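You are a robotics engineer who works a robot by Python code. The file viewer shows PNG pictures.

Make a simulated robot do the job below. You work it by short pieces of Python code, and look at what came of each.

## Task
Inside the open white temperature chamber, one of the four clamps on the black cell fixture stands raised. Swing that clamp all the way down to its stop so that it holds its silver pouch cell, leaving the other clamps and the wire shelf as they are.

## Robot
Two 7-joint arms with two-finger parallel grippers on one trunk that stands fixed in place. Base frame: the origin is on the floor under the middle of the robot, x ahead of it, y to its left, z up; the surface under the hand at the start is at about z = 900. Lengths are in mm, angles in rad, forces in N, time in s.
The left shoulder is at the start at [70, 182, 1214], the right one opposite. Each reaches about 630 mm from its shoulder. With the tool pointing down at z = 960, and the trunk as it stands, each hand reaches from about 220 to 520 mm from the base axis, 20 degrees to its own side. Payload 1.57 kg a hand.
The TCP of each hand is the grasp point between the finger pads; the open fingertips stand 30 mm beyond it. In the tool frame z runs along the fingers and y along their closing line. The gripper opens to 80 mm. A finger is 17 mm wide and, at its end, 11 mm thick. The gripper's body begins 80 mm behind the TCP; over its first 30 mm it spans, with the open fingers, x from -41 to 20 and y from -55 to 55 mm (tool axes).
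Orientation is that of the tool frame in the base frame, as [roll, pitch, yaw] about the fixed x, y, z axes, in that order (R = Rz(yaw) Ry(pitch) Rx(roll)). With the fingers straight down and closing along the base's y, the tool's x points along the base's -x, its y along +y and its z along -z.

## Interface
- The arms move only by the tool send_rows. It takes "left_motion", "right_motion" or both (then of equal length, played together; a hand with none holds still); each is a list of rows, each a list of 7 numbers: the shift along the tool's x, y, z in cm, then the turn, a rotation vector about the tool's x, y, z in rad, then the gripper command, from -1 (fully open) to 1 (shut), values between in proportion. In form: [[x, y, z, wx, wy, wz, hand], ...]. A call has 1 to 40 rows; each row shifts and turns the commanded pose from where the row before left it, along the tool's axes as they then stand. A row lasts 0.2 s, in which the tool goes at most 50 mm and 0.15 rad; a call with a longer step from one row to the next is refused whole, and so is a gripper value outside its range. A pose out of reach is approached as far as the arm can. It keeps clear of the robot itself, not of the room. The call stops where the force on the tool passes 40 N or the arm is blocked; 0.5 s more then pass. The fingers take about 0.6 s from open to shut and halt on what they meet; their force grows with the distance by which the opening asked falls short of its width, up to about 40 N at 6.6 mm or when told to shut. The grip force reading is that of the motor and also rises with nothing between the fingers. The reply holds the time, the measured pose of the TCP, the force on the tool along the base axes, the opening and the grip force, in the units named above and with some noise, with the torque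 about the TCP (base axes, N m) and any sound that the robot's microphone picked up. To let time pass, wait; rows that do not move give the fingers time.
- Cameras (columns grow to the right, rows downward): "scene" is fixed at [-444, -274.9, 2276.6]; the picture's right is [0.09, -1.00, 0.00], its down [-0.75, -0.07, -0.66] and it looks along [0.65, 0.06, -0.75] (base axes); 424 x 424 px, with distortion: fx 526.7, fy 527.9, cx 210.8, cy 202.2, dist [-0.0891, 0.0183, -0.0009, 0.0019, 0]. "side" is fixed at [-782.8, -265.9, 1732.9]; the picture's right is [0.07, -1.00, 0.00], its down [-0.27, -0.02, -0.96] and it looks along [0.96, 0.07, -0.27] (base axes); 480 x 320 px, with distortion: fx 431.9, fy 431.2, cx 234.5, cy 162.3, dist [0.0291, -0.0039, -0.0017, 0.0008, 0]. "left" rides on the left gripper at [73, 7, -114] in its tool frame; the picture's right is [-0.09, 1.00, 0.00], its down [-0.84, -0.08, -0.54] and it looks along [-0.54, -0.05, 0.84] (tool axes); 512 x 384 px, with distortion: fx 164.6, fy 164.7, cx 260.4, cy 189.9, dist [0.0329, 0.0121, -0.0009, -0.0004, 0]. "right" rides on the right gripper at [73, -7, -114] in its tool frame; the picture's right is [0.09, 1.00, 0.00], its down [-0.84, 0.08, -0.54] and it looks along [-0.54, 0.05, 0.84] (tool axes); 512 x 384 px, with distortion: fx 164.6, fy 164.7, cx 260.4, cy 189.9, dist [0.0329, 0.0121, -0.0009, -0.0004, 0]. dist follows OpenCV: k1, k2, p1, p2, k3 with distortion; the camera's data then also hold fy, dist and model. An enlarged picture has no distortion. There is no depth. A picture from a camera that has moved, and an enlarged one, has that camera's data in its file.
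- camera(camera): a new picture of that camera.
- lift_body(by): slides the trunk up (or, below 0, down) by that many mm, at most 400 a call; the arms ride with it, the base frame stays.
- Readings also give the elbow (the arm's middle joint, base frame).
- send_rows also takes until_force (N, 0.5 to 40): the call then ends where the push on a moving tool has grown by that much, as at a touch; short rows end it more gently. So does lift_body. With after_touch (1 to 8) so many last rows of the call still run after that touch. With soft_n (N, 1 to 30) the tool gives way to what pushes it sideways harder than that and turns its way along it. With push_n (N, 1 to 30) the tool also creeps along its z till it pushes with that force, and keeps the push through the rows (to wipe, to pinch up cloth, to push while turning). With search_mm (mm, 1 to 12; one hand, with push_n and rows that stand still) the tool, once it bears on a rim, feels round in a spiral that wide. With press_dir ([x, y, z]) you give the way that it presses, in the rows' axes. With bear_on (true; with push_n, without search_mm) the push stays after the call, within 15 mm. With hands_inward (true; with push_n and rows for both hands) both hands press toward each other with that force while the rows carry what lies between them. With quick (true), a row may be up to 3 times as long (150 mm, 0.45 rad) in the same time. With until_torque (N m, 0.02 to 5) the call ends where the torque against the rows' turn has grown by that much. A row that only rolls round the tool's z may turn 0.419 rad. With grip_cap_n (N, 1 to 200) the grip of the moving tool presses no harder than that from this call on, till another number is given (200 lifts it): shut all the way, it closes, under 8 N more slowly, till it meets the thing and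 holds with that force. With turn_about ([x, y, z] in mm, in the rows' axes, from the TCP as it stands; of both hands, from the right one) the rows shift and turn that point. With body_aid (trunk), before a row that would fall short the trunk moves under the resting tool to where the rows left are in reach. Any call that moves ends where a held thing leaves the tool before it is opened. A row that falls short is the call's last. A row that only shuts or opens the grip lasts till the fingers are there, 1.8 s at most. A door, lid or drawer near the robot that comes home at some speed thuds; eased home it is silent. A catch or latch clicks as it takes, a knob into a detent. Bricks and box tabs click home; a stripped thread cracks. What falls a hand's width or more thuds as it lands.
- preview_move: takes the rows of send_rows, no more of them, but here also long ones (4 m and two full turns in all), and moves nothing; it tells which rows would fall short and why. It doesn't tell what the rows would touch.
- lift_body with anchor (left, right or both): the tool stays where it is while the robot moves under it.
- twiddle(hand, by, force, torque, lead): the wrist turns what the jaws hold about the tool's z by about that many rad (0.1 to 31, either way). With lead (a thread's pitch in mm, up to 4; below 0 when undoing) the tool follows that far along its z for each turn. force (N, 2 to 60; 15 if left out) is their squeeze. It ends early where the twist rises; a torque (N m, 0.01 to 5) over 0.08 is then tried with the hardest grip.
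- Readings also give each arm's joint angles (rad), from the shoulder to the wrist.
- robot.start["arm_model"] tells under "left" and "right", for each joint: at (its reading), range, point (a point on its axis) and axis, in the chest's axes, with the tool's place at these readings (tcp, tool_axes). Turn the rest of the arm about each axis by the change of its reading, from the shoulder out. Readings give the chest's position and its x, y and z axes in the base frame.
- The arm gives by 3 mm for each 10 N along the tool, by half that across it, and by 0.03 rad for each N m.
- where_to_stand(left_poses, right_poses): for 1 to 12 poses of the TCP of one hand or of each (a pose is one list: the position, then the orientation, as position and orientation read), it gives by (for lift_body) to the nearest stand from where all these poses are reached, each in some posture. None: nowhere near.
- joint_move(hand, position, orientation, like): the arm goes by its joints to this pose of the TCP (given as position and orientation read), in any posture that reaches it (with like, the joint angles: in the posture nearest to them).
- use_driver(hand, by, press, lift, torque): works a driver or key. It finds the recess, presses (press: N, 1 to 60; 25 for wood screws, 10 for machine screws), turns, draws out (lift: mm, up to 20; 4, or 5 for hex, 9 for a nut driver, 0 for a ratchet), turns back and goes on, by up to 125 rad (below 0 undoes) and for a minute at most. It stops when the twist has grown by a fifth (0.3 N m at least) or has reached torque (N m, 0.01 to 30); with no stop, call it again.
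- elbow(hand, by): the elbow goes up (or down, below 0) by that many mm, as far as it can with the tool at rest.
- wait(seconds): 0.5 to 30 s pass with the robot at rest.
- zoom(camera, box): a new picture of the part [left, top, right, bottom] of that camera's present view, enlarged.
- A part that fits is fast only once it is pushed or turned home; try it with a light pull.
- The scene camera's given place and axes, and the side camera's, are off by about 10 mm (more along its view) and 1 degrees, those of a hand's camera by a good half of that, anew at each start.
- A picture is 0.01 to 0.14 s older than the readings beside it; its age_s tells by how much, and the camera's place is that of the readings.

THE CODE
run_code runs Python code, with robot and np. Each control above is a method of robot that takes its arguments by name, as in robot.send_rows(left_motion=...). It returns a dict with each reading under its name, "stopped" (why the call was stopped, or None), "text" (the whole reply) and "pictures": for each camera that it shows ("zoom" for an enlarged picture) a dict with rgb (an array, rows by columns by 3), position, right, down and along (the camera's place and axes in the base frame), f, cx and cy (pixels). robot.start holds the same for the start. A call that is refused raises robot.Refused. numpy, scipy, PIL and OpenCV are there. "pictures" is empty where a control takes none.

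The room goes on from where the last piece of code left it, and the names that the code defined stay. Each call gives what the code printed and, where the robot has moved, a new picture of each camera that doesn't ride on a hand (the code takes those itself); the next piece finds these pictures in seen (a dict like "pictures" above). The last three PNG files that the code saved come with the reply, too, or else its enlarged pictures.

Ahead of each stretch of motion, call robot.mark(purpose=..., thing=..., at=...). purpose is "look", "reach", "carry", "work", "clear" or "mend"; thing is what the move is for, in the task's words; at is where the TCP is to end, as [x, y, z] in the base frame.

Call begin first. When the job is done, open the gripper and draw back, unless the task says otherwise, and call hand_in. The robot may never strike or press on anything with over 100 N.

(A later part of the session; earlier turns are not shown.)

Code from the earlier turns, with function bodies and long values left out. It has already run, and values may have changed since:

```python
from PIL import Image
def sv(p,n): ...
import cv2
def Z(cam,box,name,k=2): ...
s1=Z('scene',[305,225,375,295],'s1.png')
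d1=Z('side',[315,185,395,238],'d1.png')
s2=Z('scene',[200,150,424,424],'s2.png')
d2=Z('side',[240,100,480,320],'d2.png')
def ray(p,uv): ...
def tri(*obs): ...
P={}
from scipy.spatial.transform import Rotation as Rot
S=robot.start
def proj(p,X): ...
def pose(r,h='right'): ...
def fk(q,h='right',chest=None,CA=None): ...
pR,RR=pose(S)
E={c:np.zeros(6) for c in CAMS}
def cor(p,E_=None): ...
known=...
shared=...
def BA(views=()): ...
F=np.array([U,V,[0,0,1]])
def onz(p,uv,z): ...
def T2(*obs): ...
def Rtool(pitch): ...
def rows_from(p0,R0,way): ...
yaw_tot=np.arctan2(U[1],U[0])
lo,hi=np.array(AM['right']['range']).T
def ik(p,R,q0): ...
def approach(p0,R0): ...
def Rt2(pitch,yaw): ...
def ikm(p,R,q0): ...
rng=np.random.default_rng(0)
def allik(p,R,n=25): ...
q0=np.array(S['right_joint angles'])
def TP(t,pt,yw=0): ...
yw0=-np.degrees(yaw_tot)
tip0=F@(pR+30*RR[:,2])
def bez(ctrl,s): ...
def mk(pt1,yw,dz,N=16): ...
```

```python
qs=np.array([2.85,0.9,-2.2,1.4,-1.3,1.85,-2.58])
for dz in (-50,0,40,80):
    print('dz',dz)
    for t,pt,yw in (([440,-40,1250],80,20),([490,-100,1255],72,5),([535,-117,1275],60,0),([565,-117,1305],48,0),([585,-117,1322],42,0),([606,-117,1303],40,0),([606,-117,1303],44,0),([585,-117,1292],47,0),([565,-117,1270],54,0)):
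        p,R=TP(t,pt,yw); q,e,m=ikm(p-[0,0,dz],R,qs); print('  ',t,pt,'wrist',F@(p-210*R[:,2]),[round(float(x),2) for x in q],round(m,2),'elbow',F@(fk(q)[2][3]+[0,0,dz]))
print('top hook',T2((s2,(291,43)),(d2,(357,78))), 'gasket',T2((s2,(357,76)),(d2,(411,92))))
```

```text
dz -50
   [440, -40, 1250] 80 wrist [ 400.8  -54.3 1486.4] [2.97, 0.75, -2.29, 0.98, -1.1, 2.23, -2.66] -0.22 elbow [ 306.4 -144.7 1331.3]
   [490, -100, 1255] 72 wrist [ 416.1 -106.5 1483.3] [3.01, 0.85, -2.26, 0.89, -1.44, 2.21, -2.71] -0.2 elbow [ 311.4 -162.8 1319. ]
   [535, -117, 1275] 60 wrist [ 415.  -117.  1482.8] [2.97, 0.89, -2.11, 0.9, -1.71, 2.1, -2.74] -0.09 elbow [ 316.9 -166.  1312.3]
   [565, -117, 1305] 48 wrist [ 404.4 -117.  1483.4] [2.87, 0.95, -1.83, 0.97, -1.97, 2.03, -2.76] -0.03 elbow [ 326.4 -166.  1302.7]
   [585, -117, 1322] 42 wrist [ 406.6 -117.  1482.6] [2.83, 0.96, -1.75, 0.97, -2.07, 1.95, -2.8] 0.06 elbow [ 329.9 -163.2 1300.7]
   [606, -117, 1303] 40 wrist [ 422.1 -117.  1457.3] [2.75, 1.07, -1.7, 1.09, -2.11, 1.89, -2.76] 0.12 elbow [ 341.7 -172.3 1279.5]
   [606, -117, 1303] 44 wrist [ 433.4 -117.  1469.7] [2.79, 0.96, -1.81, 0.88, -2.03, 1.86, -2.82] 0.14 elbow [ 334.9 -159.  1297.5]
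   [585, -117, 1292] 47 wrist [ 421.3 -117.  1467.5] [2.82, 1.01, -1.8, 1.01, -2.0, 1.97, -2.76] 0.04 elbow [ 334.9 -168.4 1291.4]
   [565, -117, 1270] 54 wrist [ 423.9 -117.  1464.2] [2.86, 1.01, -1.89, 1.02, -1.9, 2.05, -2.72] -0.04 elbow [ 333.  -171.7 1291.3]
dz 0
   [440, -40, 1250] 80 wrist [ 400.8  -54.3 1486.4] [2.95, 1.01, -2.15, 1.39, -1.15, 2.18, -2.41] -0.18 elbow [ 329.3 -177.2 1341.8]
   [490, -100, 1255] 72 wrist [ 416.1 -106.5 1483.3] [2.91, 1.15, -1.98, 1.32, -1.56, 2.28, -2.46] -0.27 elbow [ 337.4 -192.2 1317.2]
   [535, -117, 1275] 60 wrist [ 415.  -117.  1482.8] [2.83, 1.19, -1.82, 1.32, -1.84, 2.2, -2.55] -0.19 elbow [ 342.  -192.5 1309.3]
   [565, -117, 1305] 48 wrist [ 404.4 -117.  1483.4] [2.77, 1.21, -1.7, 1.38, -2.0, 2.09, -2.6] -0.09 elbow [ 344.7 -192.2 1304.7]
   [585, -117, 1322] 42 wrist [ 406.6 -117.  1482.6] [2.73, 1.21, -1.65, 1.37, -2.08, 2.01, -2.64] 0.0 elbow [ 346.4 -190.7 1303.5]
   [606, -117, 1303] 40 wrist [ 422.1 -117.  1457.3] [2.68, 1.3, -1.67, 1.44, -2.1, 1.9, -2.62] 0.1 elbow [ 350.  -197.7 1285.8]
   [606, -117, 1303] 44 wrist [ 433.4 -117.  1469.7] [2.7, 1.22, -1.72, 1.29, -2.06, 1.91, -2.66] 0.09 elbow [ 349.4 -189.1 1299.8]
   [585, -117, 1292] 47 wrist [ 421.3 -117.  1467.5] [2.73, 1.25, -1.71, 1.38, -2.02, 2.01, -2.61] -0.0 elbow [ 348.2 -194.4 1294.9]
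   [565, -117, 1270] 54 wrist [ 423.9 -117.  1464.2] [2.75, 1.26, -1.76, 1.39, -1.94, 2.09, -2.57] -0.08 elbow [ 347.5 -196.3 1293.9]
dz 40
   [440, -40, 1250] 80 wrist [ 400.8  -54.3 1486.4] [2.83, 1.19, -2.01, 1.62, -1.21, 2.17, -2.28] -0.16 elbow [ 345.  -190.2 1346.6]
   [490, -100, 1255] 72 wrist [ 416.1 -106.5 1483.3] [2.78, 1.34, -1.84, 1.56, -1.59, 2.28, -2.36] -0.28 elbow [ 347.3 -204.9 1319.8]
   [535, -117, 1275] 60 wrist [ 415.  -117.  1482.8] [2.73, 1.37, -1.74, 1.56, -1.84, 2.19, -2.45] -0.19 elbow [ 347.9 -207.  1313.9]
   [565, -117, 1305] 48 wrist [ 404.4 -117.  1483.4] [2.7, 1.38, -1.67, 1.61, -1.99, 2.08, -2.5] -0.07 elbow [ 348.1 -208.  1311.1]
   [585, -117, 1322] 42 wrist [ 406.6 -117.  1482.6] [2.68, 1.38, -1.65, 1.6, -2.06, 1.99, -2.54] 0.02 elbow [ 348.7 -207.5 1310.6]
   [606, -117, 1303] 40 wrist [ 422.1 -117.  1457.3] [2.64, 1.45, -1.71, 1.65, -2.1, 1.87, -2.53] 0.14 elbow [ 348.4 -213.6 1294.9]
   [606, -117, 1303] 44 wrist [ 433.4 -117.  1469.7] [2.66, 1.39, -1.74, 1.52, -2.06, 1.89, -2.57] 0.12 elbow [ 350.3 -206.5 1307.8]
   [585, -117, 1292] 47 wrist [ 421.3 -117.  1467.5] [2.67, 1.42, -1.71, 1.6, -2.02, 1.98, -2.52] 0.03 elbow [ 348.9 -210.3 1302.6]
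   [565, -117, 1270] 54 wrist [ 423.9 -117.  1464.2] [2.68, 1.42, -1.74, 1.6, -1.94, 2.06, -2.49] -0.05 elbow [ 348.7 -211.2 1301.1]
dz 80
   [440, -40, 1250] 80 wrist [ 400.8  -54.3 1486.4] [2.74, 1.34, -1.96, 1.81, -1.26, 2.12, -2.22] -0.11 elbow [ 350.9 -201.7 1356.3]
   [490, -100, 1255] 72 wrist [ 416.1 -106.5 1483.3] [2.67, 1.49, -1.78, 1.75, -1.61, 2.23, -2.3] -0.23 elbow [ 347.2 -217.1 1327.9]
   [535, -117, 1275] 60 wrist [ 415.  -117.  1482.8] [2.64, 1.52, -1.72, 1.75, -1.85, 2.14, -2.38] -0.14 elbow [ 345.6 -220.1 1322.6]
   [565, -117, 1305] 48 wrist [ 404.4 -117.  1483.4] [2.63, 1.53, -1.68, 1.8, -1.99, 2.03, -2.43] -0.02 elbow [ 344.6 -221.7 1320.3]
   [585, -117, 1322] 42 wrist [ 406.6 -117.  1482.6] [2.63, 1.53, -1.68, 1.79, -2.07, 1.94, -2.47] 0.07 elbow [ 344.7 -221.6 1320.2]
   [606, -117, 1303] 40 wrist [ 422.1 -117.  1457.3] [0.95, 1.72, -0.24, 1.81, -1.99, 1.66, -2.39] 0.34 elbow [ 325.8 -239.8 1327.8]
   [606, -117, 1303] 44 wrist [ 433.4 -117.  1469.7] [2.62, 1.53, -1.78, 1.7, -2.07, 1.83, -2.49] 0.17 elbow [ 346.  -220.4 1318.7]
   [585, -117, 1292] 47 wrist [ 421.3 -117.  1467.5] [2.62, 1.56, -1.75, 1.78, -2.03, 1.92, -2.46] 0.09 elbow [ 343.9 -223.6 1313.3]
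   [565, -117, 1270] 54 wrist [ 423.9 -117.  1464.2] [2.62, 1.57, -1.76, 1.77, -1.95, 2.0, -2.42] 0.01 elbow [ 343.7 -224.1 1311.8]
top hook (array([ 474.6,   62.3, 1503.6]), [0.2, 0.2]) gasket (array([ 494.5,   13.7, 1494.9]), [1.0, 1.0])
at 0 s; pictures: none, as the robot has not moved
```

```python
def mk2(c1,c2,c3,dz,N=24):
    ctrl=[np.r_[tip0+[0,0,dz],90,yw0],c1,c2,c3]
    way=[]
    for i in range(1,N+1):
        t=i/N; s=0.5*t+0.5*t*t*(3-2*t); c=bez(ctrl,s); p,R=TP(c[:3],c[3],c[4]); way.append((p,R,min(1.,-1+4*t)))
    return way
def tail(pt2=38,pt3=38,yw=0):
    return [(*TP(t,pt,yw),1) for t,pt in (([580,-117,1325],pt2),([606,-117,1312],pt2),([606,-117,1302.],pt2),([585,-117,1292],(pt2+pt3)/2),([565,-117,1270],pt3),([545,-117,1295],pt3),([470,-117,1340],35))]
cands=[(0,[400,80,1265,20,55],[430,-90,1285,15,45],[540,-117,1320,28,0]),
(0,[400,80,1265,10,55],[430,-90,1300,5,45],[540,-117,1320,28,0]),
(0,[400,60,1250,30,60],[430,-100,1270,20,55],[540,-117,1320,28,0]),
(80,[400,80,1300,30,55],[430,-90,1290,25,45],[540,-117,1325,32,0]),
(80,[400,80,1320,20,55],[430,-90,1310,20,45],[540,-117,1325,32,0])]
for dz,c1,c2,c3 in cands:
    way=mk2(c1,c2,c3,dz); ext=way+tail()
    q=q0.copy(); out=[]
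    for p,R,g in ext:
        q,e=ik(p-[0,0,dz],R,q); out.append((round(e),round(float(q[0]),2),round(float(q[5]),2)))
    print(dz,out)
    print('   ',robot.preview_move(right_motion=rows_from(pR,RR,[(p-[0,0,dz],R,g) for p,R,g in ext]))['text'])
```

```text
0 [(0, 2.83, 1.9), (0, 2.92, 1.79), (0, 2.97, 1.74), (0, 2.97, 1.73), (0, 2.97, 1.74), (0, 2.97, 1.74), (0, 2.97, 1.76), (0, 2.97, 1.78), (0, 2.97, 1.81), (0, 2.97, 1.84), (0, 2.97, 1.87), (0, 2.97, 1.9), (0, 2.97, 1.93), (0, 2.97, 1.95), (0, 2.97, 1.98), (0, 2.95, 2.01), (0, 2.81, 2.01), (0, 2.64, 2.01), (0, 2.42, 2.01), (0, 2.09, 2.01), (0, 1.58, 2.01), (0, 1.13, 1.87), (0, 0.94, 1.8), (0, 0.8, 1.76), (0, 0.38, 1.6), (0, 0.3, 1.52), (0, 0.34, 1.52), (0, 0.5, 1.61), (0, 0.75, 1.71), (0, 0.67, 1.72), (0, 0.73, 1.86)]
    every row is in reach
0 [(0, 2.84, 1.89), (0, 2.95, 1.77), (0, 2.97, 1.73), (0, 2.97, 1.72), (0, 2.97, 1.72), (0, 2.97, 1.73), (0, 2.97, 1.74), (0, 2.97, 1.75), (0, 2.97, 1.77), (0, 2.97, 1.79), (0, 2.97, 1.81), (0, 2.97, 1.83), (0, 2.97, 1.85), (0, 2.97, 1.87), (0, 2.97, 1.9), (0, 2.96, 1.93), (0, 2.94, 1.96), (0, 2.91, 1.99), (0, 2.8, 2.01), (0, 2.5, 2.01), (0, 1.95, 2.01), (0, 1.2, 1.87), (0, 0.96, 1.8), (0, 0.81, 1.75), (0, 0.38, 1.6), (0, 0.31, 1.51), (0, 0.35, 1.52), (0, 0.5, 1.61), (0, 0.75, 1.7), (0, 0.67, 1.72), (0, 0.74, 1.85)]
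    every row is in reach
0 [(0, 2.82, 1.91), (0, 2.91, 1.81), (0, 2.97, 1.76), (0, 2.97, 1.75), (0, 2.97, 1.76), (0, 2.97, 1.78), (0, 2.97, 1.8), (0, 2.97, 1.83), (0, 2.97, 1.86), (0, 2.97, 1.89), (0, 2.97, 1.92), (0, 2.97, 1.95), (0, 2.97, 1.98), (0, 2.97, 2.0), (0, 2.89, 2.01), (0, 2.8, 2.01), (0, 2.72, 2.01), (0, 2.62, 2.01), (0, 2.47, 2.01), (0, 2.22, 2.01), (0, 1.79, 2.01), (0, 1.2, 1.88), (0, 0.96, 1.8), (0, 0.81, 1.76), (0, 0.38, 1.6), (0, 0.31, 1.51), (0, 0.35, 1.52), (0, 0.5, 1.61), (0, 0.75, 1.7), (0, 0.67, 1.72), (0, 0.74, 1.85)]
    every row is in reach
80 [(0, 2.82, 1.9), (0, 2.91, 1.79), (0, 2.97, 1.72), (0, 2.97, 1.7), (0, 2.97, 1.7), (0, 2.97, 1.71), (0, 2.97, 1.73), (0, 2.97, 1.76), (0, 2.97, 1.8), (0, 2.97, 1.84), (0, 2.97, 1.88), (0, 2.97, 1.92), (0, 2.97, 1.96), (0, 2.97, 1.99), (0, 2.95, 2.01), (0, 2.89, 2.01), (0, 2.85, 2.01), (0, 2.81, 2.01), (0, 2.76, 2.01), (0, 2.72, 2.01), (0, 2.66, 2.01), (0, 2.58, 2.01), (0, 2.48, 2.01), (0, 2.35, 2.01), (0, 2.3, 1.93), (0, 2.25, 1.8), (0, 2.24, 1.77), (0, 2.24, 1.81), (0, 2.24, 1.81), (0, 2.3, 1.97), (0, 1.19, 1.95)]
    every row is in reach
80 [(0, 2.83, 1.89), (0, 2.93, 1.78), (0, 2.97, 1.72), (0, 2.97, 1.71), (0, 2.97, 1.71), (0, 2.97, 1.71), (0, 2.97, 1.73), (0, 2.97, 1.76), (0, 2.97, 1.79), (0, 2.97, 1.82), (0, 2.97, 1.86), (0, 2.97, 1.89), (0, 2.97, 1.92), (0, 2.97, 1.95), (0, 2.97, 1.98), (0, 2.96, 2.0), (0, 2.92, 2.01), (0, 2.87, 2.01), (0, 2.81, 2.01), (0, 2.75, 2.01), (0, 2.68, 2.01), (0, 2.59, 2.01), (0, 2.49, 2.01), (0, 2.35, 2.01), (0, 2.3, 1.93), (0, 2.25, 1.8), (0, 2.24, 1.77), (0, 2.25, 1.81), (0, 2.24, 1.81), (0, 2.3, 1.97), (0, 1.19, 1.95)]
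    every row is in reach
at 0 s; pictures: scene, side
```

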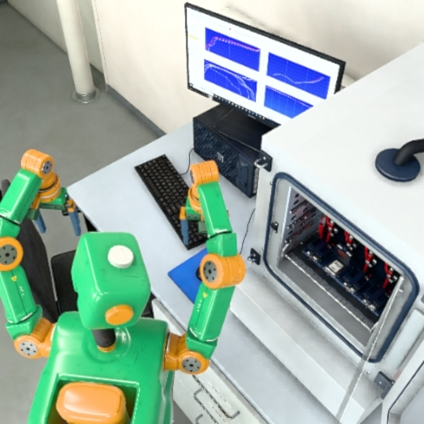

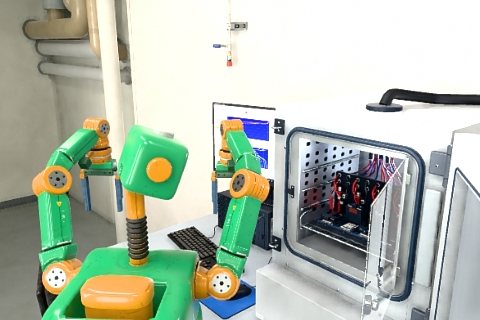

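```python
way=mk2([400,60,1255,28,55],[425,-100,1275,20,50],[540,-117,1322,30,0],0,N=24)
q=q0.copy()
for p,R,g in way:
    q,e=ik(p,R,q); pts=fk(q)[2]
    print('tip',F@(p+30*R[:,2]),'cam',F@(p+R@[90,-7,-114]),'wr',F@pts[5],'el',F@pts[3],round(g,1),[round(float(x),2) for x in q],round(e))
rows=rows_from(pR,RR,way)
print(max(np.linalg.norm(r[:3]) for r in rows),max(np.linalg.norm(r[3:6]) for r in rows))
print(robot.preview_move(right_motion=rows_from(pR,RR,way+tail(40,40)))['text'])
print('ledge',T2((s2,(213,483)),(d2,(308,631))))
```

```text
tip [ 368.9  105.1 1265.2] cam [ 303.7   28.4 1402.1] wr [ 356.5   92.4 1504.5] el [ 284.1  -70.1 1407.2] -0.8 [2.82, 0.38, -2.41, 1.1, -0.57, 1.91, -2.73] 0
tip [ 371.7  100.3 1264.5] cam [ 299.7   14.6 1392.3] wr [ 345.4   72.7 1501.4] el [ 281.8  -95.7 1408. ] -0.7 [2.92, 0.46, -2.41, 1.27, -0.61, 1.81, -2.7] 0
tip [ 374.9   94.2 1263.8] cam [ 296.2   -0.8 1380.7] wr [ 334.1   50.2 1496.2] el [ 289.4 -122.5 1399.6] -0.5 [2.97, 0.59, -2.32, 1.43, -0.71, 1.76, -2.62] 0
tip [ 378.5   86.7 1263.3] cam [ 293.8  -17.4 1367.6] wr [ 323.2   25.6 1488.7] el [ 304.7 -146.  1382.2] -0.3 [2.97, 0.75, -2.17, 1.58, -0.85, 1.76, -2.51] 0
tip [ 382.4   77.8 1263. ] cam [ 292.4  -34.5 1353.5] wr [ 313.2   -0.4 1479.1] el [ 316.6 -166.3 1362.4] -0.2 [2.97, 0.9, -2.05, 1.73, -0.96, 1.77, -2.44] 0
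tip [ 386.7   67.4 1263. ] cam [ 292.3  -51.7 1339.1] wr [ 304.7  -26.9 1467.9] el [ 325.6 -183.7 1341. ] 0.0 [2.97, 1.03, -1.94, 1.86, -1.04, 1.79, -2.39] 0
tip [ 391.5   55.6 1263.4] cam [ 293.3  -68.8 1324.9] wr [ 297.6  -53.1 1455.7] el [ 331.9 -198.5 1318.4] 0.2 [2.97, 1.16, -1.85, 1.97, -1.1, 1.81, -2.37] 0
tip [ 396.6   42.7 1264.2] cam [ 295.2  -85.2 1311.5] wr [ 292.   -78.3 1443.1] el [ 335.7 -210.6 1295.7] 0.3 [2.97, 1.28, -1.76, 2.06, -1.15, 1.84, -2.37] 0
tip [ 402.3   28.8 1265.5] cam [ 297.8 -100.9 1299.6] wr [ 287.6 -101.9 1431. ] el [ 337.2 -220.2 1273.8] 0.5 [2.97, 1.39, -1.68, 2.13, -1.19, 1.87, -2.39] 0
tip [ 408.5   14.2 1267.3] cam [ 300.9 -115.5 1289.4] wr [ 284.4 -123.4 1419.9] el [ 337.  -227.3 1253.8] 0.7 [2.97, 1.49, -1.61, 2.18, -1.22, 1.9, -2.42] 0
tip [ 415.3   -0.9 1269.5] cam [ 304.2 -129.  1281.2] wr [ 282.1 -142.3 1410.4] el [ 335.5 -232.2 1236.7] 0.8 [2.97, 1.57, -1.54, 2.21, -1.25, 1.94, -2.46] 0
tip [ 422.7  -16.  1272.2] cam [ 307.6 -141.  1275.2] wr [ 280.4 -158.3 1403. ] el [ 333.6 -235.5 1223.1] 1.0 [2.97, 1.64, -1.49, 2.22, -1.28, 1.97, -2.5] 0
tip [ 430.8  -30.9 1275.4] cam [ 311.  -151.4 1271.4] wr [ 279.3 -171.2 1397.8] el [ 331.8 -237.5 1213.4] 1.0 [2.97, 1.68, -1.44, 2.22, -1.32, 2.0, -2.54] 0
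tip [ 439.5  -45.2 1279.1] cam [ 314.4 -159.8 1269.7] wr [ 278.8 -180.7 1394.8] el [ 328.1 -240.9 1207.5] 1.0 [2.85, 1.71, -1.31, 2.21, -1.37, 2.01, -2.58] 0
tip [ 448.9  -58.6 1283.1] cam [ 317.9 -166.  1270. ] wr [ 279.  -186.5 1394.2] el [ 323.9 -244.6 1205.1] 1.0 [2.72, 1.73, -1.17, 2.2, -1.41, 2.01, -2.61] 0
tip [ 458.9  -70.8 1287.4] cam [ 321.5 -169.7 1272. ] wr [ 280.  -188.7 1395.6] el [ 320.8 -247.2 1205.7] 1.0 [2.61, 1.74, -1.07, 2.18, -1.47, 2.01, -2.62] 0
tip [ 469.4  -81.7 1292. ] cam [ 325.6 -170.8 1275.5] wr [ 282.2 -187.2 1398.8] el [ 318.9 -249.  1209.2] 1.0 [2.48, 1.73, -0.97, 2.17, -1.53, 2.01, -2.62] 0
tip [ 480.2  -91.1 1296.7] cam [ 330.2 -169.2 1280.3] wr [ 285.7 -182.4 1403.5] el [ 318.1 -249.8 1215. ] 1.0 [2.32, 1.72, -0.84, 2.15, -1.6, 2.01, -2.6] 0
tip [ 491.2  -98.9 1301.5] cam [ 335.5 -165.2 1285.9] wr [ 290.7 -174.6 1409.4] el [ 318.1 -249.5 1222.9] 1.0 [2.09, 1.7, -0.66, 2.13, -1.67, 2.01, -2.58] 0
tip [ 502.2 -105.1 1306.2] cam [ 341.6 -158.9 1292.1] wr [ 297.3 -164.6 1415.9] el [ 318.9 -248.2 1232.4] 1.0 [1.75, 1.68, -0.37, 2.1, -1.75, 2.01, -2.54] 0
tip [ 512.9 -109.8 1310.7] cam [ 348.4 -150.9 1298.5] wr [ 305.1 -152.8 1422.9] el [ 307.9 -254.6 1247.4] 1.0 [1.28, 1.76, -0.02, 2.06, -1.76, 1.93, -2.48] 0
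tip [ 522.9 -113.3 1315. ] cam [ 355.7 -142.  1304.9] wr [ 314.  -140.3 1429.8] el [ 295.4 -258.8 1266.3] 1.0 [1.04, 1.86, 0.1, 2.02, -1.76, 1.84, -2.41] 0
tip [ 532.1 -115.6 1318.7] cam [ 363.2 -132.7 1310.8] wr [ 323.2 -128.1 1436.3] el [ 287.8 -257.5 1284.2] 1.0 [0.87, 1.94, 0.17, 1.98, -1.76, 1.78, -2.34] 0
tip [ 540. -117. 1322.] cam [ 370.3 -124.  1316.1] wr [ 332.2 -117.  1442. ] el [ 283.4 -253.3 1299.9] 1.0 [0.74, 2.0, 0.21, 1.93, -1.76, 1.74, -2.29] 0
1.6560098765939668 0.09985680989282114
every row is in reach
ledge (array([434.1,  77. , 915.3]), [0.3, 0.3])
at 0 s; pictures: scene, side
```

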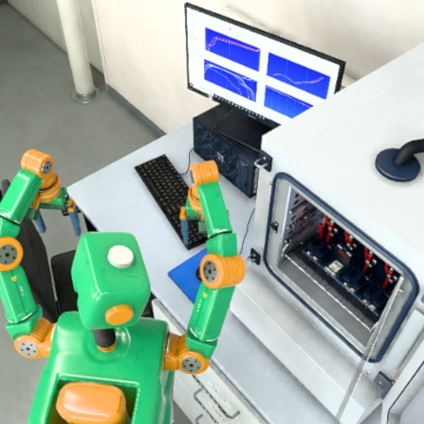

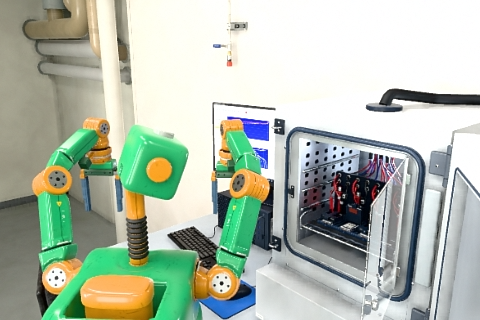

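```python
robot.mark(purpose='reach',thing='raised clamp on the black cell fixture',at=[float(x) for x in way[-1][0]])
r1=robot.send_rows(right_motion=rows); print(r1['text'])
p1,R1=pose(r1); print('tip',F@(p1+30*R1[:,2]),np.degrees(Rot.from_matrix(way[-1][1].T@R1).as_rotvec()))
cmd=(way[-1][0],way[-1][1])
h1=robot.camera(camera='right')['pictures']['right']; h1['cam']='right'
Image.fromarray(cv2.resize(h1['rgb'],None,fx=2,fy=2,interpolation=cv2.INTER_CUBIC)[::-1,::-1]).save('h1.png')
```

```text
clock: 6.0
left_position: [336.1, 181.2, 1295.5]
left_orientation: [-3.142, -0.001, 3.141]
left_contact_force: [-0.7, -0.2, -0.3]
left_wrist_torque: [0.0, 0.02, 0.01]
left_gripper_width: 79.8
left_grasp_force: 0.1
left_joint angles: [2.731, 0.325, -2.382, 0.949, 2.571, -2.019, 0.393]
left_elbow: [171.2, 237.4, 1401.5]
right_position: [280.1, -445.4, 1336.8]
right_orientation: [3.13, 1.053, 2.346]
right_contact_force: [0.2, 0.1, -0.3]
right_wrist_torque: [-0.02, -0.01, 0.0]
right_gripper_width: 0.0
right_grasp_force: 31.4
right_joint angles: [0.74, 1.976, 0.246, 1.936, -1.777, 1.772, -2.286]
right_elbow: [23.9, -381.7, 1298.1]
right joints allow a turn about the tool's z of: [5.236, -0.698]
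trunk travel left (down, up): [-851.0, 89.0]
chest position: [1.5, -0.8, 1213.5]
chest axes: [[1.0, 0.0, -0.0013], [0.0, 1.0, 0.0011], [0.0013, -0.0011, 1.0]]
tip [ 539.  -117.3 1322. ] [-0.1 -0.3  0.3]
at 6 s; pictures: scene, side, h1.png
```

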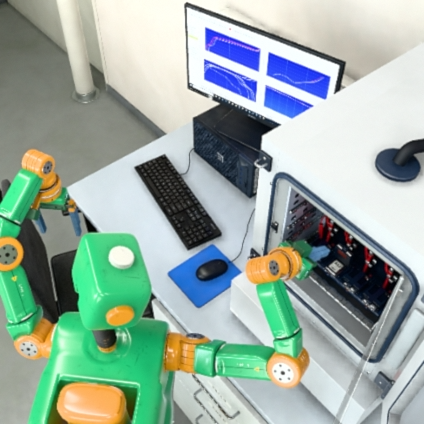

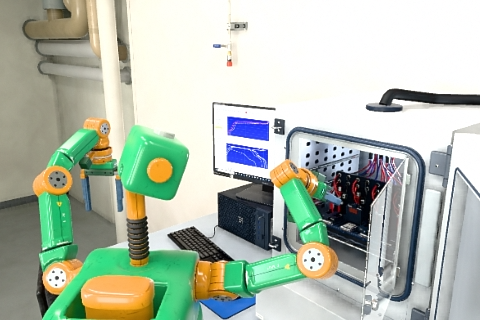

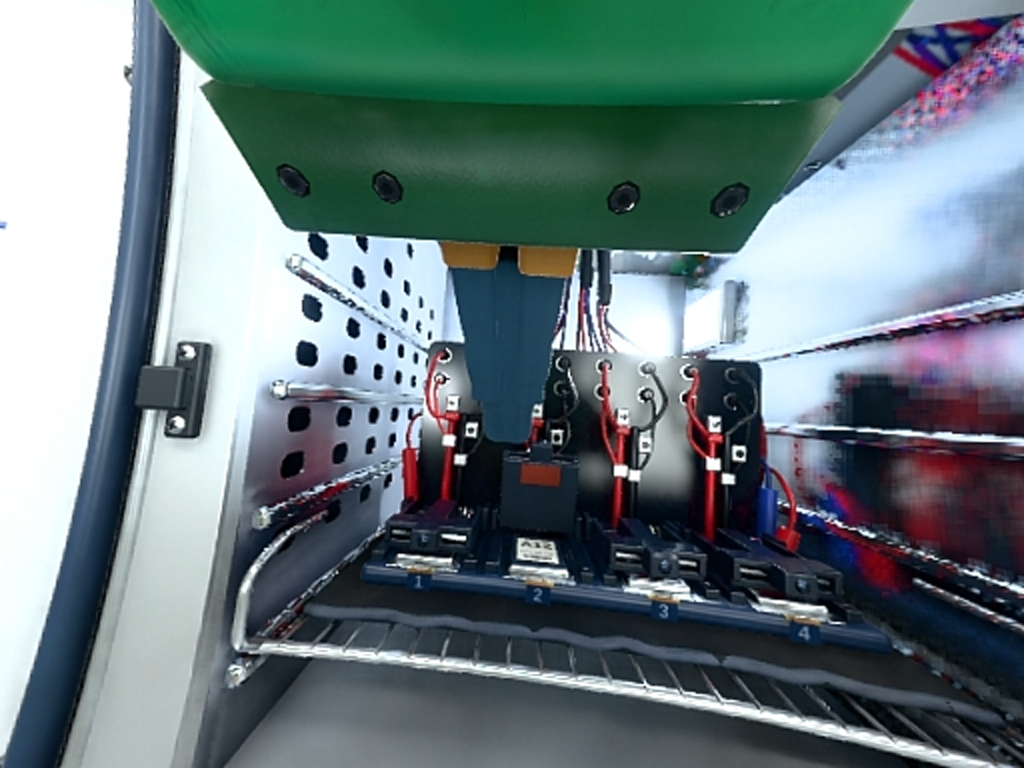

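```python
def ZH(box,name,view=None,gam=0.65):
    q=Z('right',box,name); im=q['rgb'][::-1,::-1]; q['cam']='right'
    if view: q['view']=view
    Image.fromarray((255*(im/255.)**gam).astype(np.uint8)).save(name); return q
fl=lambda uv:(1023-uv[0],767-uv[1])
a1=ZH([200,116,285,180],'a1.png','v1')
s3=Z('scene',[300,225,370,295],'s3.png'); s3['cam']='scene'
d3=Z('side',[310,180,390,233],'d3.png'); d3['cam']='side'
for n in ['padTL','padTR','padBR','padBL','screwB2','screwB1','clampTL','clampTR']: print(n,np.array(fl(proj(cor(a1),P[n]))))
for x in (8.5,-8.5):
  for y in (-11,0,11):
    X=p1+R1@[x,y,30]; print(x,y,np.array(fl(proj(cor(a1),X))),proj(cor(s3),X),proj(cor(d3),X))
```

```text
6.04 times; it has an f, cx and cy of its own (768, 1024, 3)
5.94 times; it has an f, cx and cy of its own (848, 848, 3)
6.03 times; it has an f, cx and cy of its own (640, 960, 3)
padTL [402.2 370.9]
padTR [646.2 387.5]
padBR [630.8 502.2]
padBL [396.8 479.4]
screwB2 [617.4 206.5]
screwB1 [ 98.4 156.8]
clampTL [291.6 347.1]
clampTR [751.7 375.8]
8.5 -11 [456.7 233.3] [324.9 372.7] [359.3 305.3]
8.5 0 [314.8 220.5] [282.  336.7] [317.1 291.1]
8.5 11 [174.  207.8] [239.5 301. ] [275.5 277.2]
-8.5 -11 [467.5  39.6] [367.8 304.5] [387.  232.2]
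-8.5 0 [333.5  28.2] [324.4 268.6] [344.7 218.6]
-8.5 11 [200.5  16.8] [281.4 233.1] [302.9 205.2]
at 6 s; pictures: a1.png, s3.png, d3.png
```

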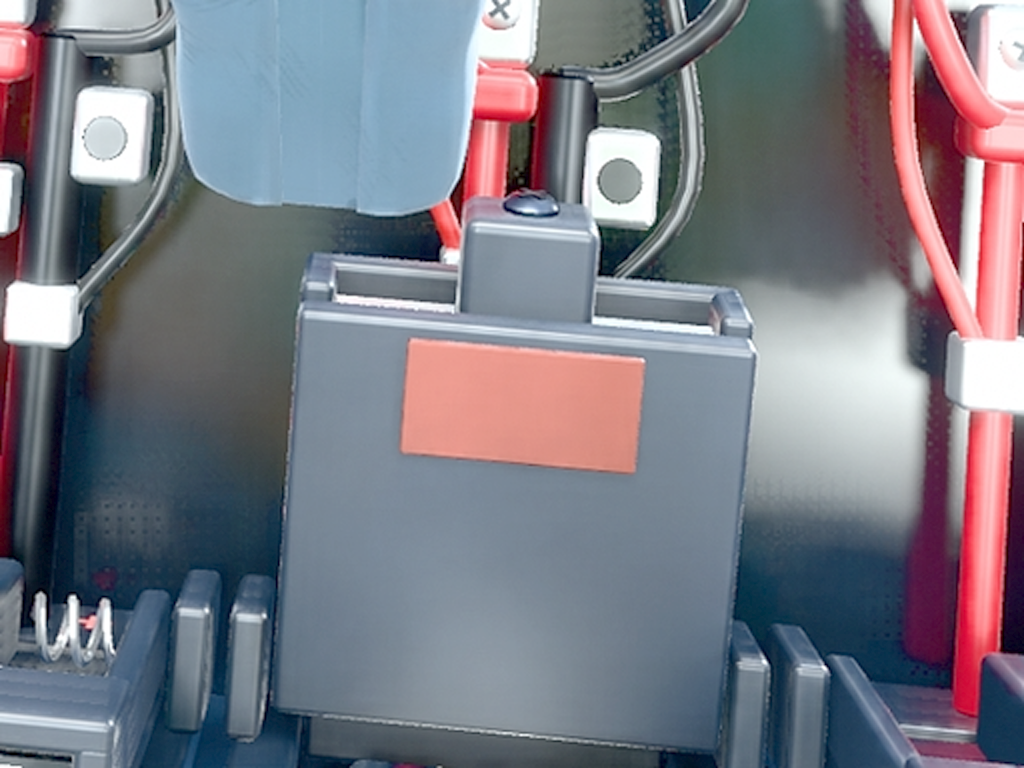

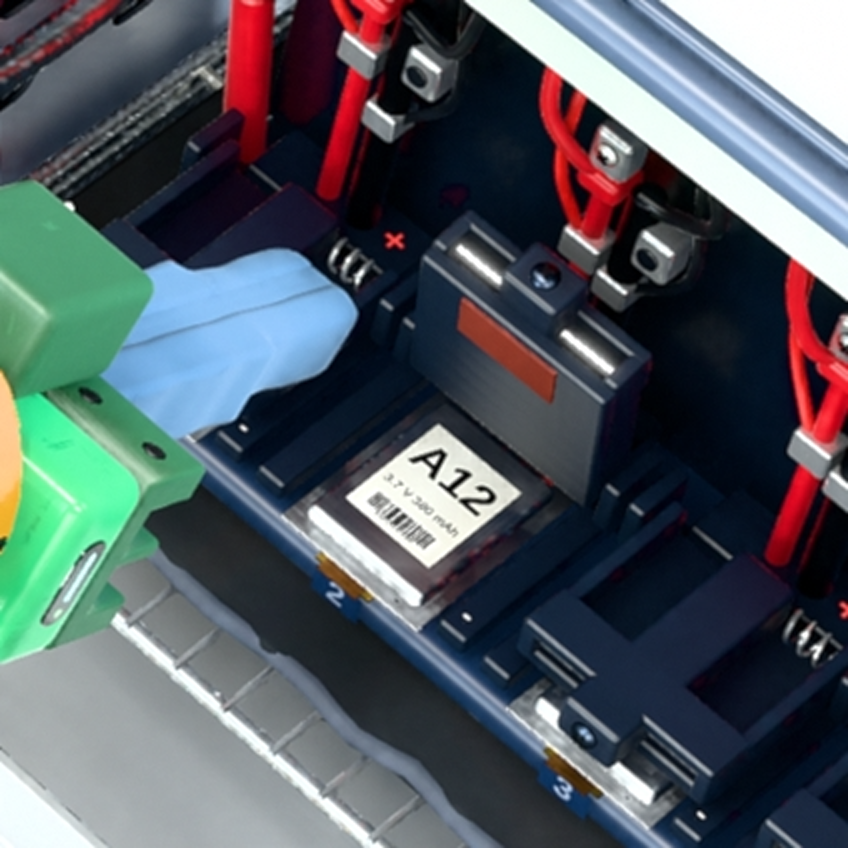

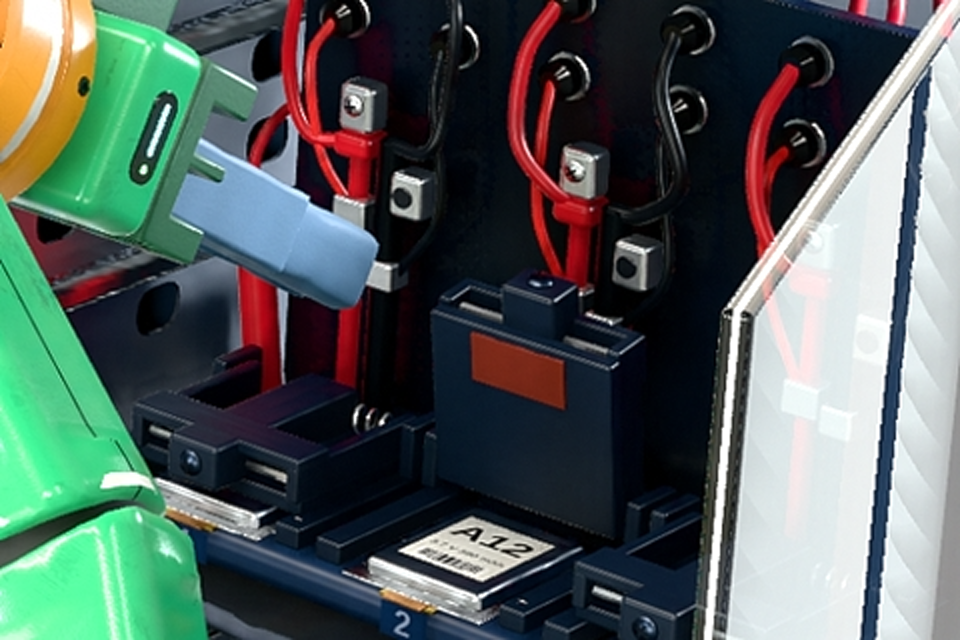

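```python
a2=ZH([160,60,320,180],'a2.png','v1')
a3=ZH([370,150,470,225],'a3.png','v1')
a4=ZH([60,30,340,240],'a4.png','v1')
```

```text
3.23 times; it has an f, cx and cy of its own (768, 1024, 3)
5.22 times; it has an f, cx and cy of its own (768, 1024, 3)
1.90 times; it has an f, cx and cy of its own (768, 1024, 3)
at 6 s; pictures: a2.png, a3.png, a4.png
```

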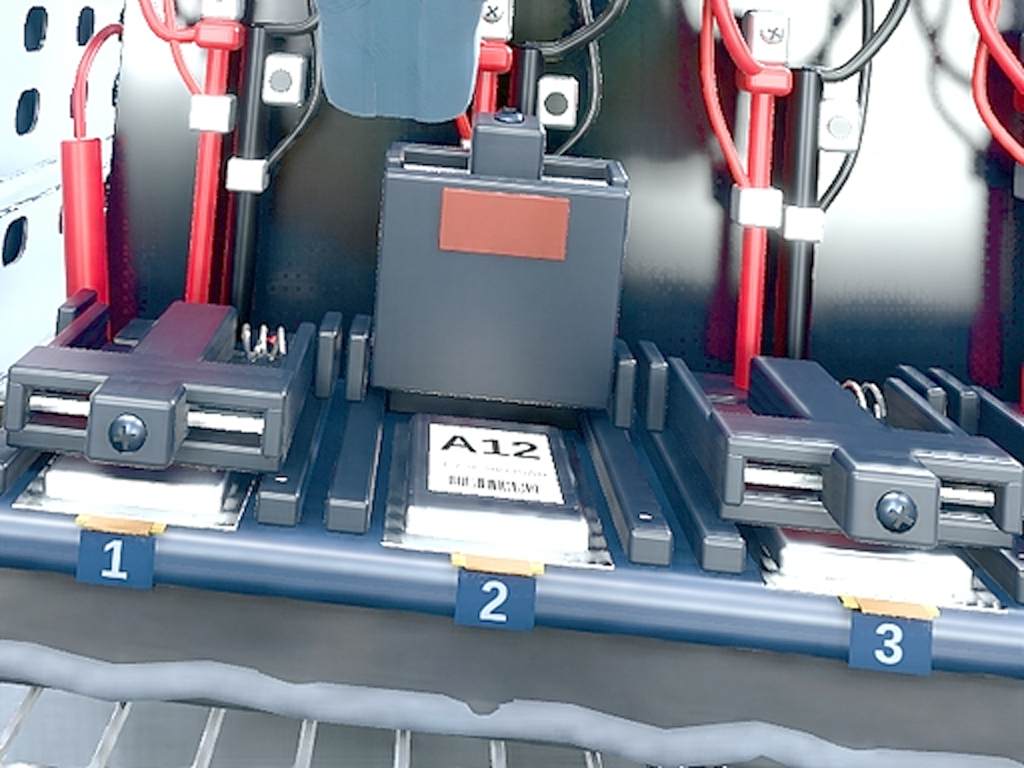

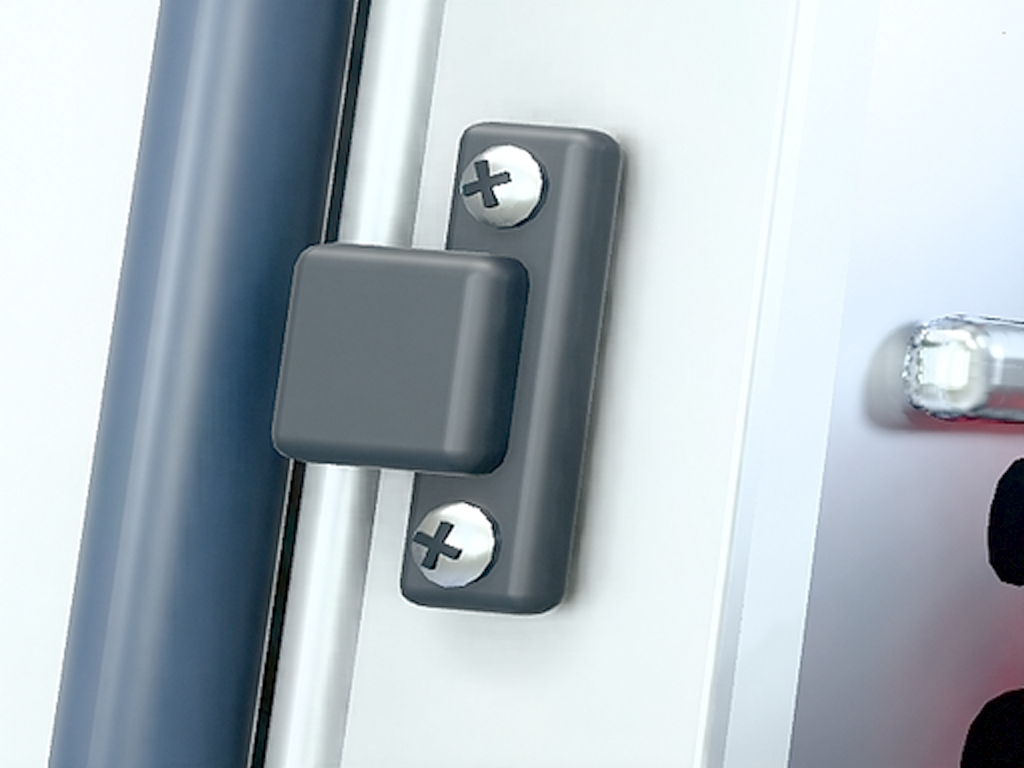

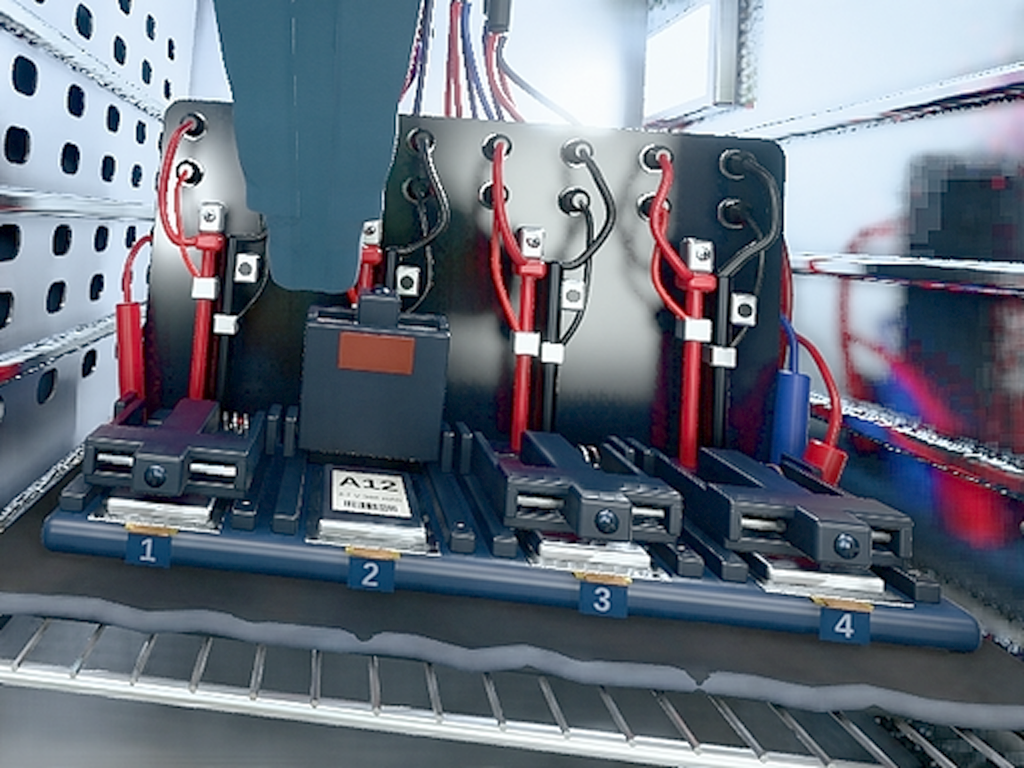

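```python
for n,uv in [('padTL',(409,339)),('padTR',(645,358)),('padBR',(635,472)),('padBL',(402,453)),('screwB2',(619,180)),('screwB1',(104,137)),('ball2',(531,199)),('screwR2',(501,8))]:
    shared[n].append((a1,fl(uv)))
for n,uv in [('ball1',(126,432)),('ball3',(897,511)),('lab1',(116,560)),('lab2',(494,601)),('lblTL',(430,423)),('lblTR',(547,434)),('lblBR',(564,504)),('lblBL',(427,489))]:
    shared[n].append((a2,fl(uv)))
shared['la'].append((a3,fl((448,545))))
known.append((a1,p1+R1@[8.5,0,30],fl((319,208)),6))
E['v1']=np.zeros(6)
BA(['v1'])
for n in shared: print(n,F@P[n])
for x in (8.5,-8.5):
  for y in (-11,0,11):
    X=p1+R1@[x,y,30]; print(x,y,np.array(fl(proj(cor(a1),X))),proj(cor(s3),X),proj(cor(d3),X))
print('back L',T2((s1,(411,210)),(d1,(408,218)),(a1,fl((312,252)))))
print('back R',T2((s1,(591,350)),(d1,(586,275)),(a1,fl((740,288)))))
print('front L',T2((s1,(359,254)),(d1,(371,250)),(a1,fl((299,304)))))
print('front R',T2((s1,(553,397)),(d1,(556,305)),(a1,fl((756,343)))))
print('bot R',T2((s1,(527,505)),(d1,(555,482)),(a1,fl((718,754)))))
print('bot L',T2((s1,(351,362)),(d1,(378,417)),(a1,fl((273,710)))))
print('ear L top',T2((s1,(349,320)),(d1,(369,376)),(a1,fl((246,610)))))
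print('spring1',T2((s1,(292,263)),(d1,(311,362)),(a1,fl((72,628)))))
print('spring3',T2((s1,(749,637)),(a2,fl((862,405)))))
print('socket',T2((d3,(688,30)),(a4,fl((421,143)))),T2((d3,(808,62)),(a4,fl((496,147)))))
print('c3 front top L',T2((s1,(466,615)),(d1,(514,503)),(a2,fl((726,434)))))
print('c1 front top R',T2((s1,(188,388)),(d1,(240,404)),(a2,fl((283,393)))))
print('c1 front bot R',T2((s1,(186,421)),(d1,(240,453)),(a2,fl((279,472)))))
print('c1 rib back R',T2((s1,(279,220)),(d1,(298,329)),(a2,fl((236,306)))))
print('red cable',T2((s1,(505,205)),(d1,(490,200)),(a1,fl((441,210)))))
def overlay(q,p,R,name,flip=False):
    im=q['rgb'].copy(); c=cor(q)
    for z in (30,0):
        pts=np.array([proj(c,p+R@[x,y,z]) for x,y in ((8.5,-11),(8.5,11),(-8.5,11),(-8.5,-11))]).round().astype(np.int32)
        cv2.polylines(im,[pts],True,(255,255,0),1)
    Image.fromarray(im[::-1,::-1] if flip else im).save(name)
overlay(s3,p1,R1,'o1.png');overlay(d3,p1,R1,'o2.png')
```

```text
scene [ -6.5 -19.7 -11.    7.7   1.1   0.6]
side [-3.8  0.4 -0.5  2.4  7.5  2.9]
right [ 3.2  1.3 -0.3 -5.2  1.  -6. ]
v1 [ 0.1 -0.4 -0.3  0.8  0.6 -0. ]
[26.3 34.1] rms 0.46976628754514316 2.4643174725979584
A [ 499.2   35.  1204.1]
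B [ 498.4   14.3 1099.5]
hk [ 490.9   55.4 1162.3]
la [ 494.3    0.9 1315.6]
BL [ 499.   -16.4 1181.6]
ball2 [ 589.  -138.3 1311.5]
ball1 [ 546.   -78.9 1260.9]
ball3 [ 545.8 -197.6 1261.1]
padTL [ 582.4 -126.3 1297.1]
padTR [ 582.2 -150.3 1297.3]
padBR [ 584.2 -150.3 1285.5]
padBL [ 583.9 -126.5 1285.4]
lab2 [ 545.3 -138.  1241.7]
lab1 [ 545.5  -79.2 1241.5]
lblTL [ 586.2 -127.4 1251.6]
lblTR [ 586.  -149.6 1251.9]
lblBR [ 557.8 -149.4 1251.8]
lblBL [ 558.7 -127.  1251.4]
screwR2 [ 605.7 -134.4 1331.5]
screwB2 [ 606.  -149.3 1313. ]
screwB1 [ 605.5  -90.2 1313.1]
clampBR [ 591.9 -160.9 1254.9]
clampTR [ 585.3 -161.6 1299.1]
clampTL [ 583.1 -115.  1298.3]
openTL [ 495.6  -19.6 1485. ]
glassTop [ 491.7 -314.8 1492. ]
shelfR [ 514.6 -300.  1231.1]
screwBot [ 499.4 -164.1 1099.2]
hingeScrew [ 487.  -380.3 1489.7]
screwRt [ 499.7 -355.9 1205.3]
8.5 -11 [457.3 222.1] [321.6 377.7] [357.2 313.5]
8.5 0 [318.  209.2] [278.8 341.7] [315.1 299.3]
8.5 11 [179.7 196.3] [236.4 306. ] [273.6 285.3]
-8.5 -11 [468.4  32.6] [364.6 309.7] [385.1 240.6]
-8.5 0 [336.8  21. ] [321.3 273.8] [342.9 226.9]
-8.5 11 [206.1   9.5] [278.4 238.2] [301.2 213.3]
back L (array([ 595.9, -115.5, 1303.3]), [0.1, 0.1, 0.1])
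back R (array([ 596.2, -161.4, 1303.5]), [0.6, 0.2, 0.5])
front L (array([ 582.5, -114.9, 1299.3]), [0.3, 0.5, 0.3])
front R (array([ 584.9, -161.8, 1299.4]), [0.2, 0.3, 0.1])
bot R (array([ 590.9, -161.6, 1255.8]), [0.4, 0.4, 0.4])
bot L (array([ 590.6, -115.2, 1256. ]), [0.1, 0.1, 0.1])
ear L top (array([ 591.8, -111.4, 1265.2]), [0.2, 0.6, 0.4])
spring1 (array([ 597.1,  -92.3, 1260.4]), [0.3, 0.4, 0.3])
spring3 (array([ 596.9, -211.8, 1260.1]), [1.0, 1.0])
socket (array([ 618.5, -152.4, 1366.1]), [0.7, 0.7]) (array([ 618.9, -181.4, 1366.4]), [0.3, 0.3])
c3 front top L (array([ 554.7, -174. , 1266.1]), [0.3, 0.8, 0.5])
c1 front top R (array([ 554.2, -102.3, 1265.9]), [0.3, 0.5, 0.5])
c1 front bot R (array([ 555.9, -102.4, 1253. ]), [0.1, 0.1, 0.1])
c1 rib back R (array([ 599.7,  -85.8, 1266.1]), [0.2, 0.1, 0.1])
red cable (array([ 607.4, -129. , 1308.3]), [0.4, 0.4, 0.7])
at 6 s; pictures: o1.png, o2.png
```

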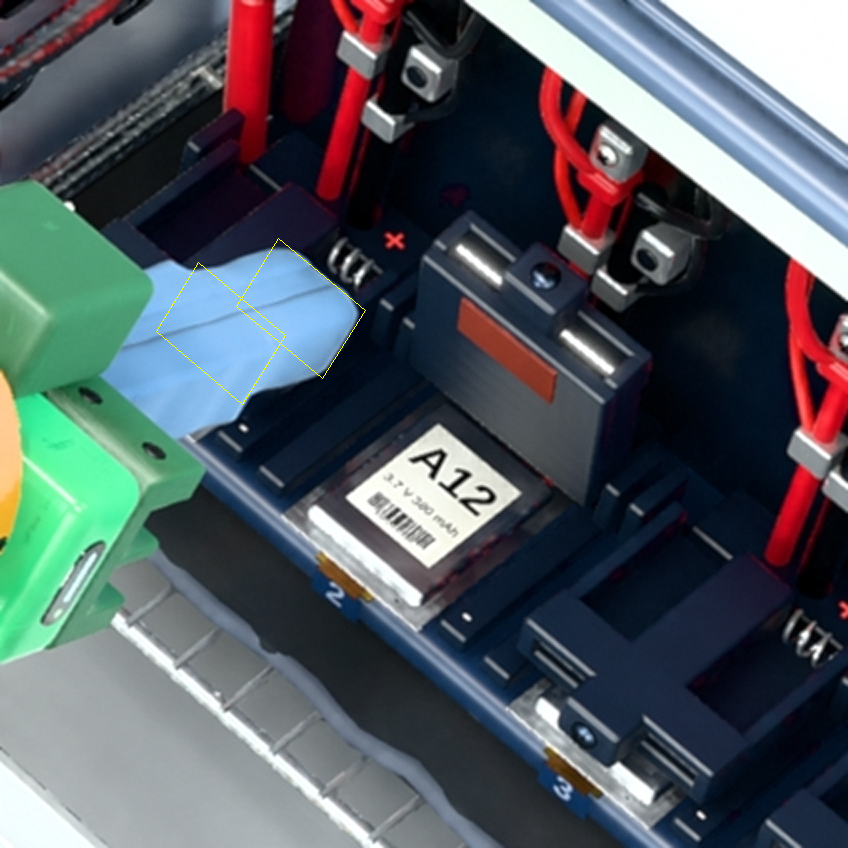

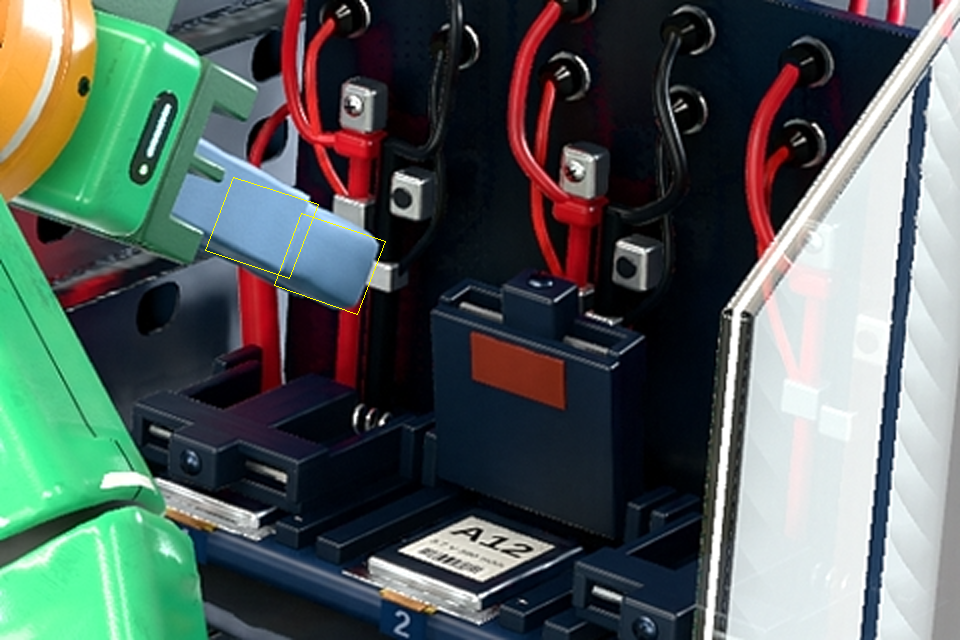

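```python
H=np.array([597.3,1260.]); PT=42
def CP(u,v,z,pt=PT):
    R=Rt2(pt,0); return F.T@np.array([u,v,z],float)-R@[8.5,0,30],R
def corner(r):
    p,R=pose(r); return F@(p+R@[8.5,0,30])
def arc(th,s=6.5):
    t=np.radians(th); Eg=H+np.array([-42.9*np.cos(t)+6*np.sin(t),42.9*np.sin(t)+6*np.cos(t)]); a=np.radians(min(th,PT))
    return Eg+s*np.array([np.cos(a),-np.sin(a)])
c0=F@(cmd[0]+cmd[1]@[8.5,0,30]); print(c0)
way=[]
for i in range(1,7):
    t=i/6; s=0.4*t+0.6*t*t*(3-2*t); c=bez([np.r_[c0,30],[575,-116,1317,40],[595,-115.5,1311,PT]],s); way.append((*CP(*c),1))
rest=[(*CP(603.3,-115.5,1299.2),1)]+[(*CP(arc(th)[0],-117,arc(th)[1]),1) for th in range(80,-6,-5)]+[(*CP(540,-117,1290,40),1),(*CP(465,-117,1330,35),1)]
pv=robot.preview_move(right_motion=rows_from(*cmd,way+rest))['text']; print(pv)
if pv.startswith('every'):
    robot.mark(purpose='reach',thing='raised clamp on the black cell fixture',at=[float(x) for x in rest[0][0]])
    r2=robot.send_rows(right_motion=rows_from(*cmd,way)); cmd=way[-1][:2]
    print(r2['stopped'],corner(r2),r2['right_contact_force'],r2['right_joint angles'])
    p2,R2=pose(r2)
    b1=ZH([190,110,320,210],'b1.png')
    s4=Z('scene',[300,225,370,295],'s4.png'); s4['cam']='scene'
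    d4=Z('side',[310,175,390,228],'d4.png'); d4['cam']='side'
    overlay(s4,p2,R2,'s4.png');overlay(d4,p2,R2,'d4.png')
```

```text
[ 535.8 -117.  1314.6]
every row is in reach
None [ 593.7 -116.9 1312.3] [-0.9, 0.2, 0.6] [0.222, 2.168, 0.377, 1.325, -1.576, 1.569, -2.548]
3.87 times; it has an f, cx and cy of its own (768, 1024, 3)
5.94 times; it has an f, cx and cy of its own (848, 848, 3)
6.03 times; it has an f, cx and cy of its own (640, 960, 3)
at 8 s; pictures: scene, side, b1.png, s4.png, d4.png
```

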